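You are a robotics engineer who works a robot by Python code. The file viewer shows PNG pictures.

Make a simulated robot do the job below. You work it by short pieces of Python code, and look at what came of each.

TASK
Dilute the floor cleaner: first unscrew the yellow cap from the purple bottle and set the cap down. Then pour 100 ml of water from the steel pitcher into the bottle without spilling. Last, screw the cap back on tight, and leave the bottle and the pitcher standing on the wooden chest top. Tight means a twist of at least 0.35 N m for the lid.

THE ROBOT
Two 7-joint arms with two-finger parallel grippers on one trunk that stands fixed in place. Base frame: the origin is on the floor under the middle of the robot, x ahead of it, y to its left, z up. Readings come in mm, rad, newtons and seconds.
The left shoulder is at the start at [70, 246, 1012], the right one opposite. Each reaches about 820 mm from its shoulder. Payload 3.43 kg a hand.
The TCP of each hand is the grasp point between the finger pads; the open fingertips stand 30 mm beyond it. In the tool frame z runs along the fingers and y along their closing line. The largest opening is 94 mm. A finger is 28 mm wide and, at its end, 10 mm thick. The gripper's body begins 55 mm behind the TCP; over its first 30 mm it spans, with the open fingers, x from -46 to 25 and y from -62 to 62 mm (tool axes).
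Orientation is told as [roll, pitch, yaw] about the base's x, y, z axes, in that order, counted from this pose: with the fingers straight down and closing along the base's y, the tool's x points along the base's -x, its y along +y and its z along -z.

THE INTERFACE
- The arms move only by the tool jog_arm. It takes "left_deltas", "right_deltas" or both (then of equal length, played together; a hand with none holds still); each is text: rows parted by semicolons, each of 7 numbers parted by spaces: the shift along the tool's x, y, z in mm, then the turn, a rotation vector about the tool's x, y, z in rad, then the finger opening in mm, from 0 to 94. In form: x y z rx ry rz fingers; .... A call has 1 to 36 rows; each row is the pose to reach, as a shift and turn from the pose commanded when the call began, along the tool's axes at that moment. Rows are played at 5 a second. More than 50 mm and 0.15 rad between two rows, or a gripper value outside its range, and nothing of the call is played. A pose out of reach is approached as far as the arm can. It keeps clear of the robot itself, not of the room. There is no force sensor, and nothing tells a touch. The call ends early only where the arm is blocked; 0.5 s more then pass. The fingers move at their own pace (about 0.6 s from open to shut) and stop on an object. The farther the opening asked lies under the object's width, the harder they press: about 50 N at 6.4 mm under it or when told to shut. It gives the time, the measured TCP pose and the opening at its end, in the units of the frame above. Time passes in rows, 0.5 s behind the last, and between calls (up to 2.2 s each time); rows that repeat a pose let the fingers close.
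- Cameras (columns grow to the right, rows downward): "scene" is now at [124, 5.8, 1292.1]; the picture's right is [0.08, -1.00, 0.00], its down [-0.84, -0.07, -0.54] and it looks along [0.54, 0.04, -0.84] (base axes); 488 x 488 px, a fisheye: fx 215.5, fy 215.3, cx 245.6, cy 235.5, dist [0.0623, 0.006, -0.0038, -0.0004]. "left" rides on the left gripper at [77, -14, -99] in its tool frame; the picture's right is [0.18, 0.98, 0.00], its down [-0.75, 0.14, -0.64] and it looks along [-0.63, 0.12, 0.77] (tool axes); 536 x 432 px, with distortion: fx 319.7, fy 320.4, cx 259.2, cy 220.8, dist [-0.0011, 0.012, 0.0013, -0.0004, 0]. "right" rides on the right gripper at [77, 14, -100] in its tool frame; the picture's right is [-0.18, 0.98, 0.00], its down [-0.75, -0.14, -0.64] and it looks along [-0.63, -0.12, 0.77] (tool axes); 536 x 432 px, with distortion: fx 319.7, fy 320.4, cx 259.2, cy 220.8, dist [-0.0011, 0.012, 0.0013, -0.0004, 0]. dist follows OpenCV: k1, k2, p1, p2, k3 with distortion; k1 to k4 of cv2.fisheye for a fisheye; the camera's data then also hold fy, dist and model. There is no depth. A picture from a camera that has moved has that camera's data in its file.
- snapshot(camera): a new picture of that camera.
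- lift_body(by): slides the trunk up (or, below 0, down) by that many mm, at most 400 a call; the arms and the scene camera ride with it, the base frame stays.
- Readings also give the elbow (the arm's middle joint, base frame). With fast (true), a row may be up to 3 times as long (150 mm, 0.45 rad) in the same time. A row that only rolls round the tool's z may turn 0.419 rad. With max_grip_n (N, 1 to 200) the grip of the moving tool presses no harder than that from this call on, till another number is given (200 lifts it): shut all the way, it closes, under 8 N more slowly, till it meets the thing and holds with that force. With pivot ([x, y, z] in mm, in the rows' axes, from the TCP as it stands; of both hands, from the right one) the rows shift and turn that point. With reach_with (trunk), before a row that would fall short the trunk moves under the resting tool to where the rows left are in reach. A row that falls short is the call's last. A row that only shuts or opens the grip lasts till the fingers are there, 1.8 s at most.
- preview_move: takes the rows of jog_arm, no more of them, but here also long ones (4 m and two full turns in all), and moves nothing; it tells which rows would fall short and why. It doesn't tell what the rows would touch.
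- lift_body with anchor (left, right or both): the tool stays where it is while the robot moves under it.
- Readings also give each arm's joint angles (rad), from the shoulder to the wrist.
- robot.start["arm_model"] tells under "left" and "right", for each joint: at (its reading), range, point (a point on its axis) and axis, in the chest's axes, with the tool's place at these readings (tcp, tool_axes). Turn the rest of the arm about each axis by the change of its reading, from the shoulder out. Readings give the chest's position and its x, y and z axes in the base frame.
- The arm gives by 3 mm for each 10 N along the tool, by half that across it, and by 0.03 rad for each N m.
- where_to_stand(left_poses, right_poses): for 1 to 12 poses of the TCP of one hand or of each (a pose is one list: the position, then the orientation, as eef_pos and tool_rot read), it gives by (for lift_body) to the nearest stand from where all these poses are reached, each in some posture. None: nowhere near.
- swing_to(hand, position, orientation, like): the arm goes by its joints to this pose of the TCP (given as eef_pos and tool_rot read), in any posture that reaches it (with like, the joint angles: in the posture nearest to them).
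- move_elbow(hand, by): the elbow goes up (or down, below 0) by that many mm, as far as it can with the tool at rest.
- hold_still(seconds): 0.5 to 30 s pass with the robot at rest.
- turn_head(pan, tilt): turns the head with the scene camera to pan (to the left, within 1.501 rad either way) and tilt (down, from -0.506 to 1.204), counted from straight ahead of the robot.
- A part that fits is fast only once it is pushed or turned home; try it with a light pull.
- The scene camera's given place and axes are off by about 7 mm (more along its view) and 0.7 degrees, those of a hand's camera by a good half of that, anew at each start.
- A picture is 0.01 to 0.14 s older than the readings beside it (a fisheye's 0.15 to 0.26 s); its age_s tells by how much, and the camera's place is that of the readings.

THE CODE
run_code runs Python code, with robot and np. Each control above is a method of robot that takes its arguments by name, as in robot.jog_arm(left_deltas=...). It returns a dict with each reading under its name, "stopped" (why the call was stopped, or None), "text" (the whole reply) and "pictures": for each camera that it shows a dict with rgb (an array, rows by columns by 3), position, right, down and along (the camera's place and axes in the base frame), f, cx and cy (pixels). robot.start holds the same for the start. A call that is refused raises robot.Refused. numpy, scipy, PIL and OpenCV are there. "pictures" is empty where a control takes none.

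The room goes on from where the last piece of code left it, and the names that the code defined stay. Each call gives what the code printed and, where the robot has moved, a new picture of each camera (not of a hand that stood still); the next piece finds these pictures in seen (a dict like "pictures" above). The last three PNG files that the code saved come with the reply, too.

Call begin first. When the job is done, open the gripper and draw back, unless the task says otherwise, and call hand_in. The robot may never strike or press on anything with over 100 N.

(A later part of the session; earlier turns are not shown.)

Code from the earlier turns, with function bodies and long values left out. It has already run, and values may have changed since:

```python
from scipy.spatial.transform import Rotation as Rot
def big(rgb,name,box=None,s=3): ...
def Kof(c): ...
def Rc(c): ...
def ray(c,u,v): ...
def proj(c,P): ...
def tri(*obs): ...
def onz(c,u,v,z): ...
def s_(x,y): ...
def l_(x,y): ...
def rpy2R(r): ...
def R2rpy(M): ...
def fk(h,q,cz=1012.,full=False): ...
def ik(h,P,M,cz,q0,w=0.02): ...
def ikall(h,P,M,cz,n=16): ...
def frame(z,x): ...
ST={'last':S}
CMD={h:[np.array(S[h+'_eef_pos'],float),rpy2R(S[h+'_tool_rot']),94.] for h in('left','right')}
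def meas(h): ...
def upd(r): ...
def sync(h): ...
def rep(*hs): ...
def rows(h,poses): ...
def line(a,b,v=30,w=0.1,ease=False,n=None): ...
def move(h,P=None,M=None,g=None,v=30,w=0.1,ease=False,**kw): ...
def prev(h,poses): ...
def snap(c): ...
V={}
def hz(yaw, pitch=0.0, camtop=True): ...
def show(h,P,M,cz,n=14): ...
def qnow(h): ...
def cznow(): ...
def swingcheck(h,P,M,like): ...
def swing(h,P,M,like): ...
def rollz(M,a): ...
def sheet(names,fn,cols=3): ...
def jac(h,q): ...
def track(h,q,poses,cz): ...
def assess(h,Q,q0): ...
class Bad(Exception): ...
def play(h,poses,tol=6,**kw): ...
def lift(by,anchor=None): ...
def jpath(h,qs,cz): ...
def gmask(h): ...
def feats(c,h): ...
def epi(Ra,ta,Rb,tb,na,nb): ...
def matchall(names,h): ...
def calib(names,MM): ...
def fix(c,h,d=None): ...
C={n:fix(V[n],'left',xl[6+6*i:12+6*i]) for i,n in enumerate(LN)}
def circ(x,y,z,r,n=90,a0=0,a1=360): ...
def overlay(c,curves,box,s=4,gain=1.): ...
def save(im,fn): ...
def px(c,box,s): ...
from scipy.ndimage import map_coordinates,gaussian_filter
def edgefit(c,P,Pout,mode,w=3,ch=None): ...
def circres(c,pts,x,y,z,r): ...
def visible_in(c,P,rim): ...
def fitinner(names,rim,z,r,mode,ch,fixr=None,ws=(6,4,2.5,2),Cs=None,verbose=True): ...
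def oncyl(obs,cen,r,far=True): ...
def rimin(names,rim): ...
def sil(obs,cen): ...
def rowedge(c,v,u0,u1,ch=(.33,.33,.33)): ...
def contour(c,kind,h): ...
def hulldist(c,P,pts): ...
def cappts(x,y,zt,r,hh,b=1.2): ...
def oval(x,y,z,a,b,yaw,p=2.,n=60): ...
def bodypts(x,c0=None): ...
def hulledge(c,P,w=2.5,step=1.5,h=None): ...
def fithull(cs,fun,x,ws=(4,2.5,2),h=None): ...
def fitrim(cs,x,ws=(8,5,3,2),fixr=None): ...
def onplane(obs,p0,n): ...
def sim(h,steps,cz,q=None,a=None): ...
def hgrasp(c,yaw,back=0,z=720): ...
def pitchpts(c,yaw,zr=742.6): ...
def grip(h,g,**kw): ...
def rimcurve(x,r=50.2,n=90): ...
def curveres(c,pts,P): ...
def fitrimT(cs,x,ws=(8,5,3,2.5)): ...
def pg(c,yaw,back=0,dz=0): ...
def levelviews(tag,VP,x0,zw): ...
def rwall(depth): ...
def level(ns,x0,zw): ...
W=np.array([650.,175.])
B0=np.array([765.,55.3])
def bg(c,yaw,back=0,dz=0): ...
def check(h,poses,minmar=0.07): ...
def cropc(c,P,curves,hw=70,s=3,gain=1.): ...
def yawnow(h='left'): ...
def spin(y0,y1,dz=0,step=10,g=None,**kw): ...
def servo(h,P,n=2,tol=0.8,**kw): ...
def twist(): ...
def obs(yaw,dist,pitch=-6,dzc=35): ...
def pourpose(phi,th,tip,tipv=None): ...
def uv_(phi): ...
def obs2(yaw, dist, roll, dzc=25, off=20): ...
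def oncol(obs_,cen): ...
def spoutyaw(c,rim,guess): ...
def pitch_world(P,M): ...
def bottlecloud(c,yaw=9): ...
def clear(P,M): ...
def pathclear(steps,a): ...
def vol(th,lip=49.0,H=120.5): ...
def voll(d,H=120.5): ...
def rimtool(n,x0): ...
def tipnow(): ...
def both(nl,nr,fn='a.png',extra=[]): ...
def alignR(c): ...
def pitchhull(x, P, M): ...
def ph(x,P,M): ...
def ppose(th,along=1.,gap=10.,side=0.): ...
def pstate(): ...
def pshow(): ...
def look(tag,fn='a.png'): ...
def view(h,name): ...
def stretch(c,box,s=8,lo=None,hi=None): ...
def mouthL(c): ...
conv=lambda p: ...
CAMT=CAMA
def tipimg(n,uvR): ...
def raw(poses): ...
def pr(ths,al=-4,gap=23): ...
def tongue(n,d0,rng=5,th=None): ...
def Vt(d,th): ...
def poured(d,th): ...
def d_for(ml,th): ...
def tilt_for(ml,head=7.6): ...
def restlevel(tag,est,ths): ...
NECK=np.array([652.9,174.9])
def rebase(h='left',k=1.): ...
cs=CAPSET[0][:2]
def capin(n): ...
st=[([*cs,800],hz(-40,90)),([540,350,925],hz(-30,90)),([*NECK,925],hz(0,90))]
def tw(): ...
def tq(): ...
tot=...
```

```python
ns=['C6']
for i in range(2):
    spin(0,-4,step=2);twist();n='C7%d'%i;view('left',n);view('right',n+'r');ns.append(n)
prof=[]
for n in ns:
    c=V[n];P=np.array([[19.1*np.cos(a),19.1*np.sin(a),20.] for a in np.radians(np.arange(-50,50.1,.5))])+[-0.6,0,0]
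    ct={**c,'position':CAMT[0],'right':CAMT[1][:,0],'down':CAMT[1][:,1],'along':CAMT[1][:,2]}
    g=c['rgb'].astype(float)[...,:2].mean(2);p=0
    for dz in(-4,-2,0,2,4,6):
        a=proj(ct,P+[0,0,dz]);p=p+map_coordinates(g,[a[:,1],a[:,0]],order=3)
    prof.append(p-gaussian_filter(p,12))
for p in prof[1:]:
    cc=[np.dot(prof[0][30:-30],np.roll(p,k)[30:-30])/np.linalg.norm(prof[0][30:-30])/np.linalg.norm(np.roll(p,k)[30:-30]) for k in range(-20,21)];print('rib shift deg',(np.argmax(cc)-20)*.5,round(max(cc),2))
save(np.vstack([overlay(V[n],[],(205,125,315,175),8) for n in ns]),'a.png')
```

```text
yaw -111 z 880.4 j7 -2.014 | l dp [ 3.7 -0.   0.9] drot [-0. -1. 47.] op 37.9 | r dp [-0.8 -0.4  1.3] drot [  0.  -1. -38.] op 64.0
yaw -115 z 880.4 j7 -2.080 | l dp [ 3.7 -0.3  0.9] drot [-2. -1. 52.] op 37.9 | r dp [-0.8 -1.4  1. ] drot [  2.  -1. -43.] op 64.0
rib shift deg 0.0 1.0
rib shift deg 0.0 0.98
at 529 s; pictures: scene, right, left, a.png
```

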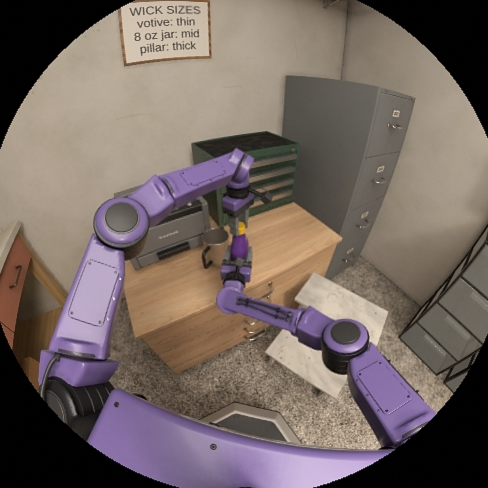

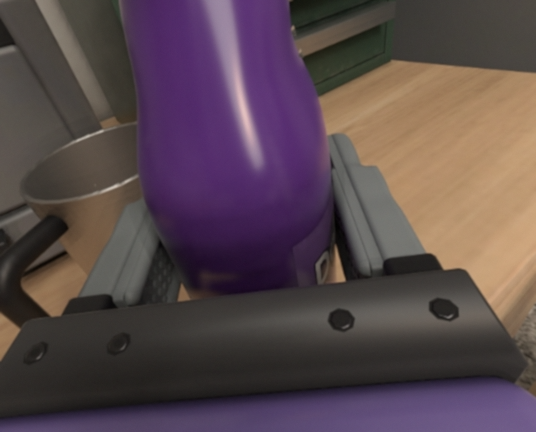

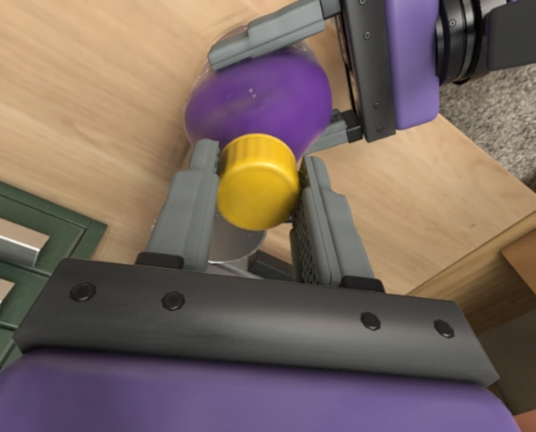

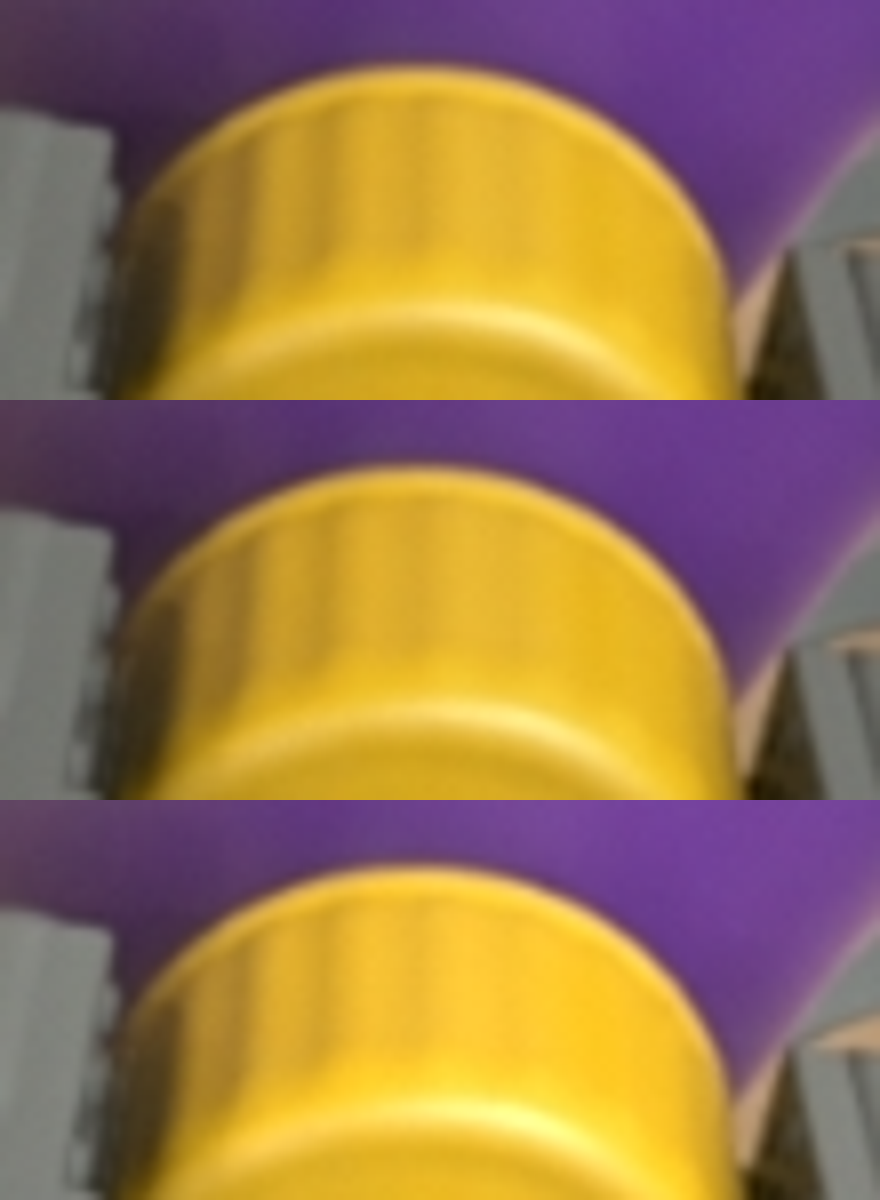

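```python
spin(0,4,step=2);twist()
move('left',CMD['left'][0]+[0,0,4],v=2);twist()
move('left',CMD['left'][0]-[0,0,3.5],v=2);twist()
c=CMD['left'];play('left',[(c[0],c[1],g) for g in(30,35,39,44,52,66,66)]);twist()
move('left',CMD['left'][0]+[0,0,45],ease=True,v=10);upd(robot.hold_still(seconds=.5));view('left','E0')
spin(-111,0,step=15);upd(robot.hold_still(seconds=.5));view('left','E1');rep()
fithull([fix(V[n],'left') for n in('E0','E1')],lambda x:cappts(x[0],x[1],x[2],19.2,24),[*NECK,871.5],h='left')
fithull([C[n] for n in('K2','K3')],lambda x:cappts(x[0],x[1],x[2],19.2,24),[*NECK,871.5],h='left')
```

```text
yaw -111 z 880.4 j7 -2.051 | l dp [ 4.4 -0.2  0.9] drot [-3. -3. 18.] op 37.9 | r dp [-1.1 -0.2  1.1] drot [  3.  -1. -21.] op 63.9
yaw -111 z 880.7 j7 -2.046 | l dp [ 2.6  0.1 -2.8] drot [-2. -3. 19.] op 37.9 | r dp [-1.   0.3  1.2] drot [  3.  -4. -15.] op 63.9
yaw -111 z 880.1 j7 -2.053 | l dp [ 3.3 -0.9  0.1] drot [-0. -0. 17.] op 37.9 | r dp [-0.6  0.3  1.2] drot [  5.  -1. -16.] op 63.9
yaw -111 z 877.8 j7 -2.066 | l dp [ 3.1 -0.7 -2.2] drot [-2. -0.  1.] op 66.2 | r dp [-0.2  0.   0.4] drot [2. 0. 1.] op 63.9
left [652.5 173.5 922.9] [-0.002 -0.008 -3.14 ] open 66.2 q [ 2.046  0.185  0.89   0.726  1.676  1.934 -0.248] elb [336.7, 279.2, 1090.6] err [ 1.6 -1.1 -2.1] [0.002 0.008 0.002]
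right [642.9 173.7 750.4] [-1.689  1.568  1.645] open 63.9 q [ 1.236 -0.26   1.248  0.89  -0.686  1.265  1.656] elb [322.9, -145.5, 878.8] err [-0.2  0.   0.4] [0.003 0.    0.   ]
t 538.5 cz 975.6 stopped None
[654.334 173.971 872.89 ] med 0.75
[651.898 175.706 871.441] med 0.29
at 538 s; pictures: scene, right, left
```

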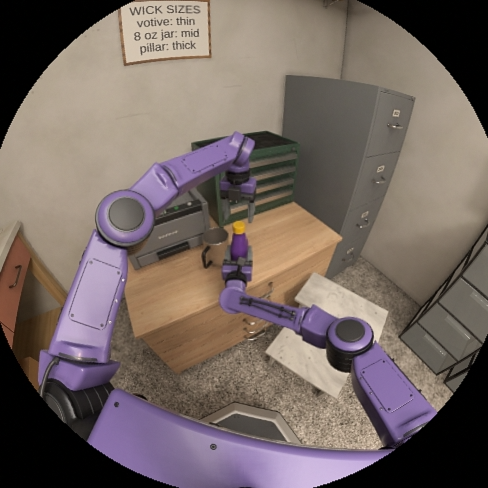

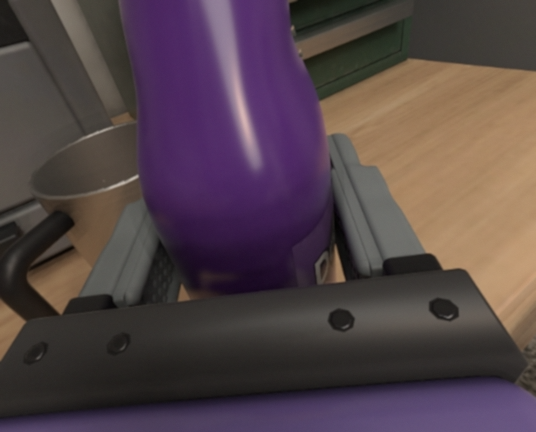

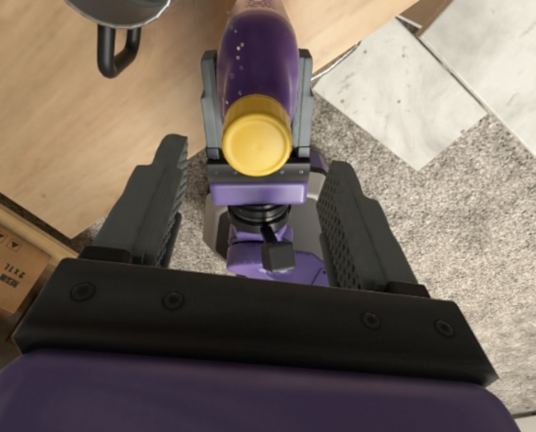

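```python
st=[([620,215,1000],hz(0,78)),([550,350,1080],hz(0,70))];sim('left',st,cznow())
for p,m in st: move('left',p,m,g=94,ease=True,v=22)
c=CMD['right'];play('right',[(c[0],c[1],g) for g in(56,60,64,68,74,84,94,94)])
lift(857-cznow(),'right');rep()
sim('right',[bg(W,11,2,20),bg(B0,-9,2,20),bg(B0,-9,2),bg(B0,-9,100),bg(B0,-9,135,70)],cznow());
```

```text
[ 620  215 1000] [ 2.32  0.47  0.93  1.17  1.62  1.74 -0.03] mar 0.63(j2) step 0.13 j6 1.74 sv 0.19 elb [ 278.  356. 1146.]
[ 550  350 1080] [ 2.68  0.84  0.81  1.42  1.49  1.83 -0.2 ] mar 0.29(j1) step 0.06 j6 1.74 sv 0.29 elb [ 181.  448. 1154.]
left [551.6 349.4 961. ] [-0.006  0.346 -3.141] open 94.1 q [ 2.67   0.836  0.813  1.415  1.484  1.831 -0.199] elb [179.4, 448.9, 1035.3] err [0. 0. 0.] [0. 0. 0.]
right [643.1 171.8 751.6] [-1.495  1.566  1.839] open 94.1 q [ 1.436 -0.148  1.401  1.162 -0.532  1.349  1.401] elb [348.9, -172.9, 816.0] err [-0.  -1.9  1.6] [0.005 0.001 0.   ]
t 547.9 cz 858.6 stopped None
[643. 174. 770.] [ 1.47 -0.14  1.42  1.18 -0.5   1.36  1.36] mar 0.26(j2) step 0.04 j6 1.36 sv 0.38 elb [ 350. -176.  825.]
[758.  56. 770.] [ 1.44 -0.21  1.46  0.69 -0.45  1.26  1.39] mar 0.19(j2) step 0.09 j6 1.26 sv 0.19 elb [ 344. -157.  820.]
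[758.  56. 750.] [ 1.41 -0.23  1.45  0.65 -0.47  1.24  1.43] mar 0.17(j2) step 0.02 j6 1.24 sv 0.17 elb [ 341. -151.  810.]
[661.  72. 750.] [ 1.49 -0.05  1.34  1.23 -0.57  1.75  1.27] mar 0.20(j2) step 0.15 j6 1.29 sv 0.20 elb [ 356. -203.  830.]
[627.  77. 820.] [ 1.64 -0.01  1.39  1.42 -0.52  1.91  1.12] mar 0.36(j2) step 0.06 j6 1.77 sv 0.39 elb [ 359. -215.  873.]
at 548 s; pictures: scene, right, left
```

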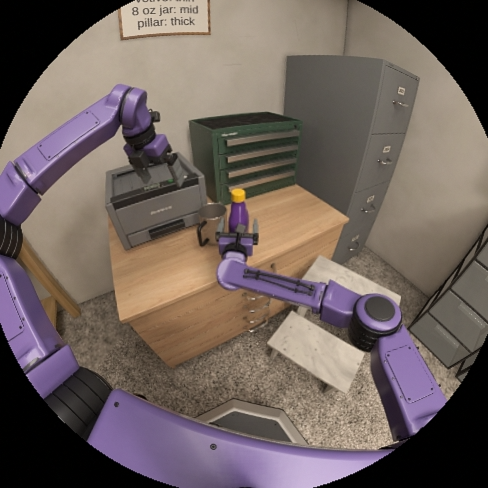

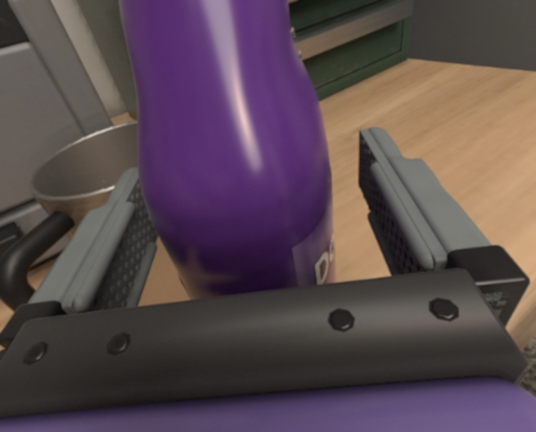

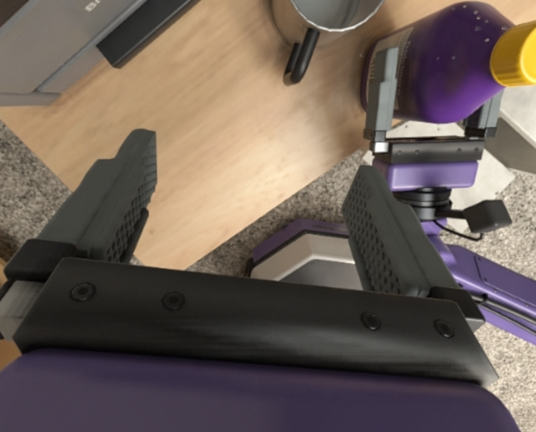

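```python
c=CMD['right'];play('right',[(c[0],c[1],g) for g in(84,76,70,66,63,60,57,54,54)]);grip('right',0);rep('right')
assert 60<ST['last']['right_opening']<68
move('right',*bg(W,11,2,20),ease=True,v=6)
move('right',*bg(B0,-9,2,20),ease=True,v=13,w=.05);view('right','E2')
move('right',*bg(B0,-9,2,-0.5),ease=True,v=5);rep('right');view('right','E3')
c=CMD['right'];play('right',[(c[0],c[1],g) for g in(56,60,64,68,74,84,94,94)])
move('right',*bg(B0,-9,100),ease=True,v=13);view('right','E4')
move('right',*bg(B0,-9,135,70),ease=True,v=18);upd(robot.hold_still(seconds=.5));view('right','E5');rep('right')
save(np.hstack([overlay(V[n],[],(170,0,330,200),4) for n in('R7','E5')]),'a.png')
```

```text
right [643.1 172.1 751.3] [-1.589  1.568  1.747] open 63.7 q [ 1.436 -0.15   1.401  1.159 -0.532  1.347  1.403] elb [350.6, -176.4, 816.1] err [-0.  -1.6  1.3] [0.003 0.    0.002]
t 550.6 cz 858.6 stopped None
right [758.1  56.2 750.7] [-2.233  1.565  0.754] open 63.7 q [ 1.421 -0.225  1.417  0.661 -0.456  1.251  1.449] elb [342.5, -152.6, 814.1] err [ 0.  -0.2  1.2] [ 0.004 -0.004  0.002]
t 559.3 cz 858.7 stopped None
right [627.1  75.9 818.9] [-1.991  1.565  0.998] open 94.2 q [ 1.649 -0.005  1.375  1.426 -0.511  1.911  1.143] elb [359.8, -215.3, 875.3] err [ 0.4 -1.3 -1.1] [ 0.005 -0.003  0.004]
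t 567.2 cz 859.1 stopped None
at 567 s; pictures: scene, right, a.png
```

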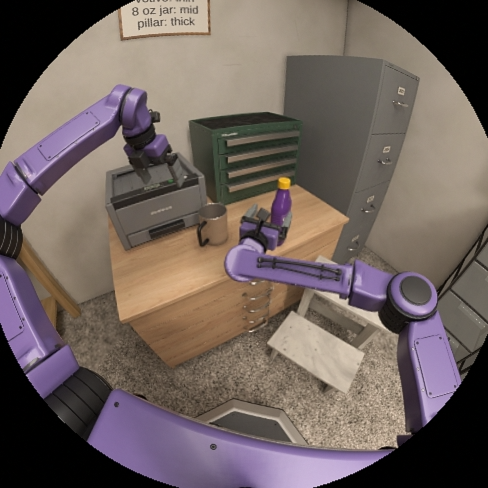

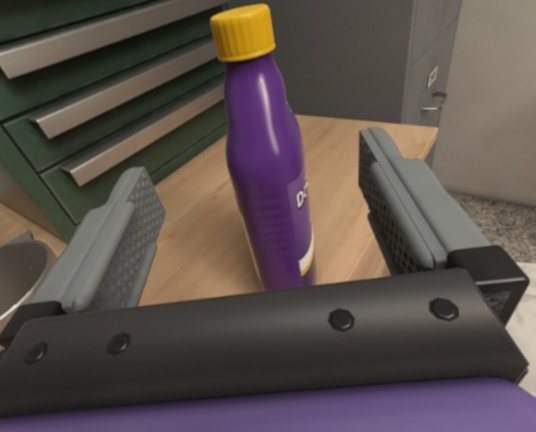

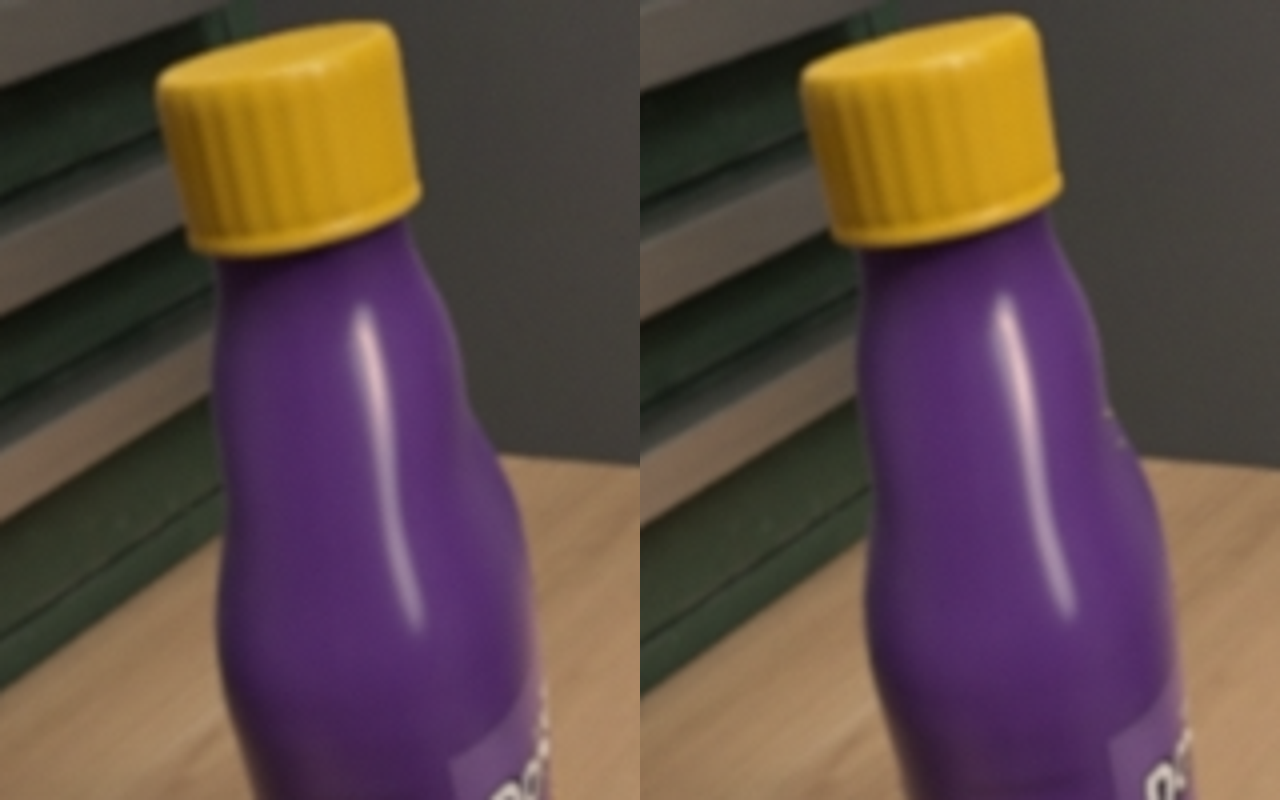

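```python
st=[([570,-130,860],hz(10,12))];sim('right',st,cznow())
move('right',*st[0],ease=True,v=20)
upd(robot.hold_still(seconds=1));V['end_s']=snap('scene');view('left','E6')
lift(140);upd(robot.hold_still(seconds=1));rep()
big(np.vstack([V['a_scene']['rgb'][100:330,90:360],V['end_s']['rgb'][100:330,90:360]]),'a.png',None,3)
```

```text
[ 570 -130  860] [1.67 0.98 1.6  2.23 0.01 1.3  1.04] mar 0.28(j4) step 0.13 j6 1.30 sv 0.37 elb [ 255. -470.  878.]
left [ 553.   349.1 1100.6] [-0.006  0.346 -3.141] open 94.1 q [ 2.67   0.836  0.813  1.414  1.484  1.831 -0.199] elb [184.7, 446.8, 1174.8] err [0.  0.3 0.2] [0. 0. 0.]
right [ 570.1 -128.9  997.7] [-0.036  1.364 -3.003] open 94.2 q [1.646 0.979 1.62  2.231 0.    1.306 1.037] elb [254.4, -469.9, 1015.2] err [-0.2  0.2  0.4] [-0.001  0.002 -0.003]
t 575.4 cz 997.8 stopped None
at 575 s; pictures: scene, right, left, a.png
```

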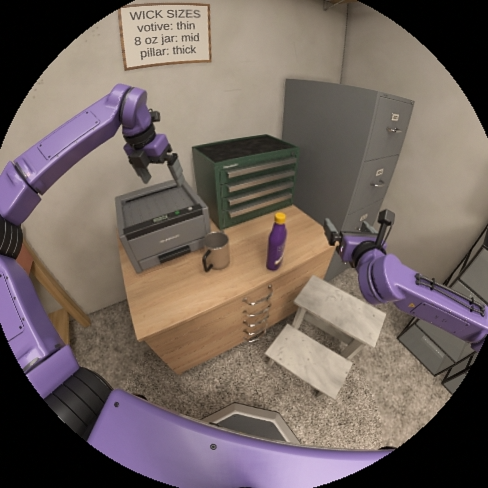

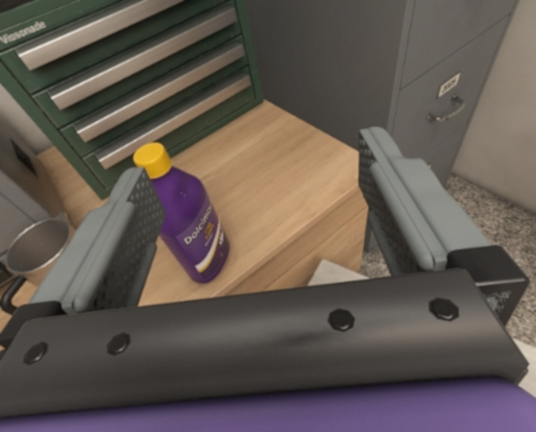

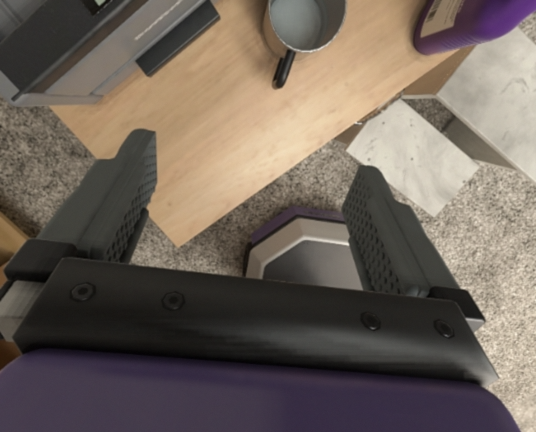

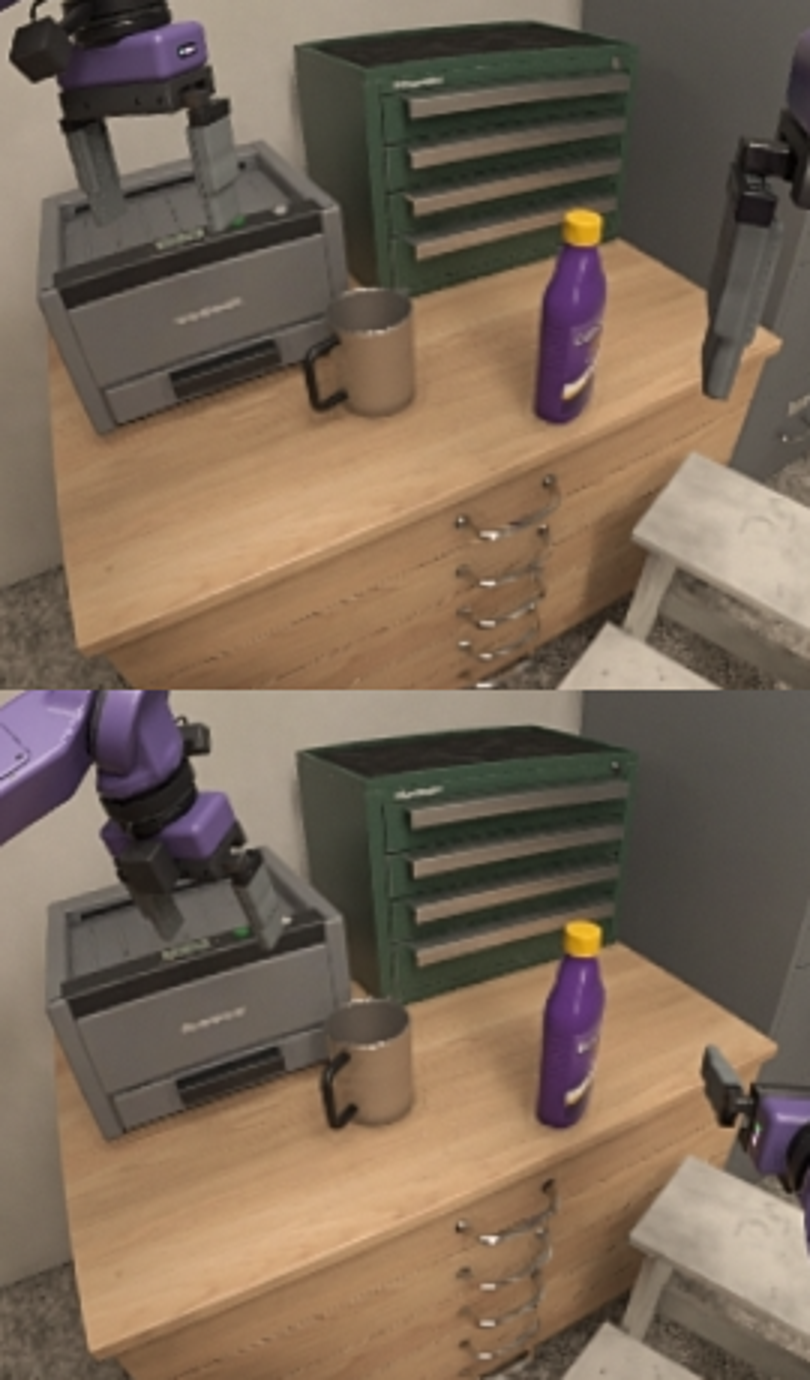

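Request:
hand_in()

```text
Handed in.
```

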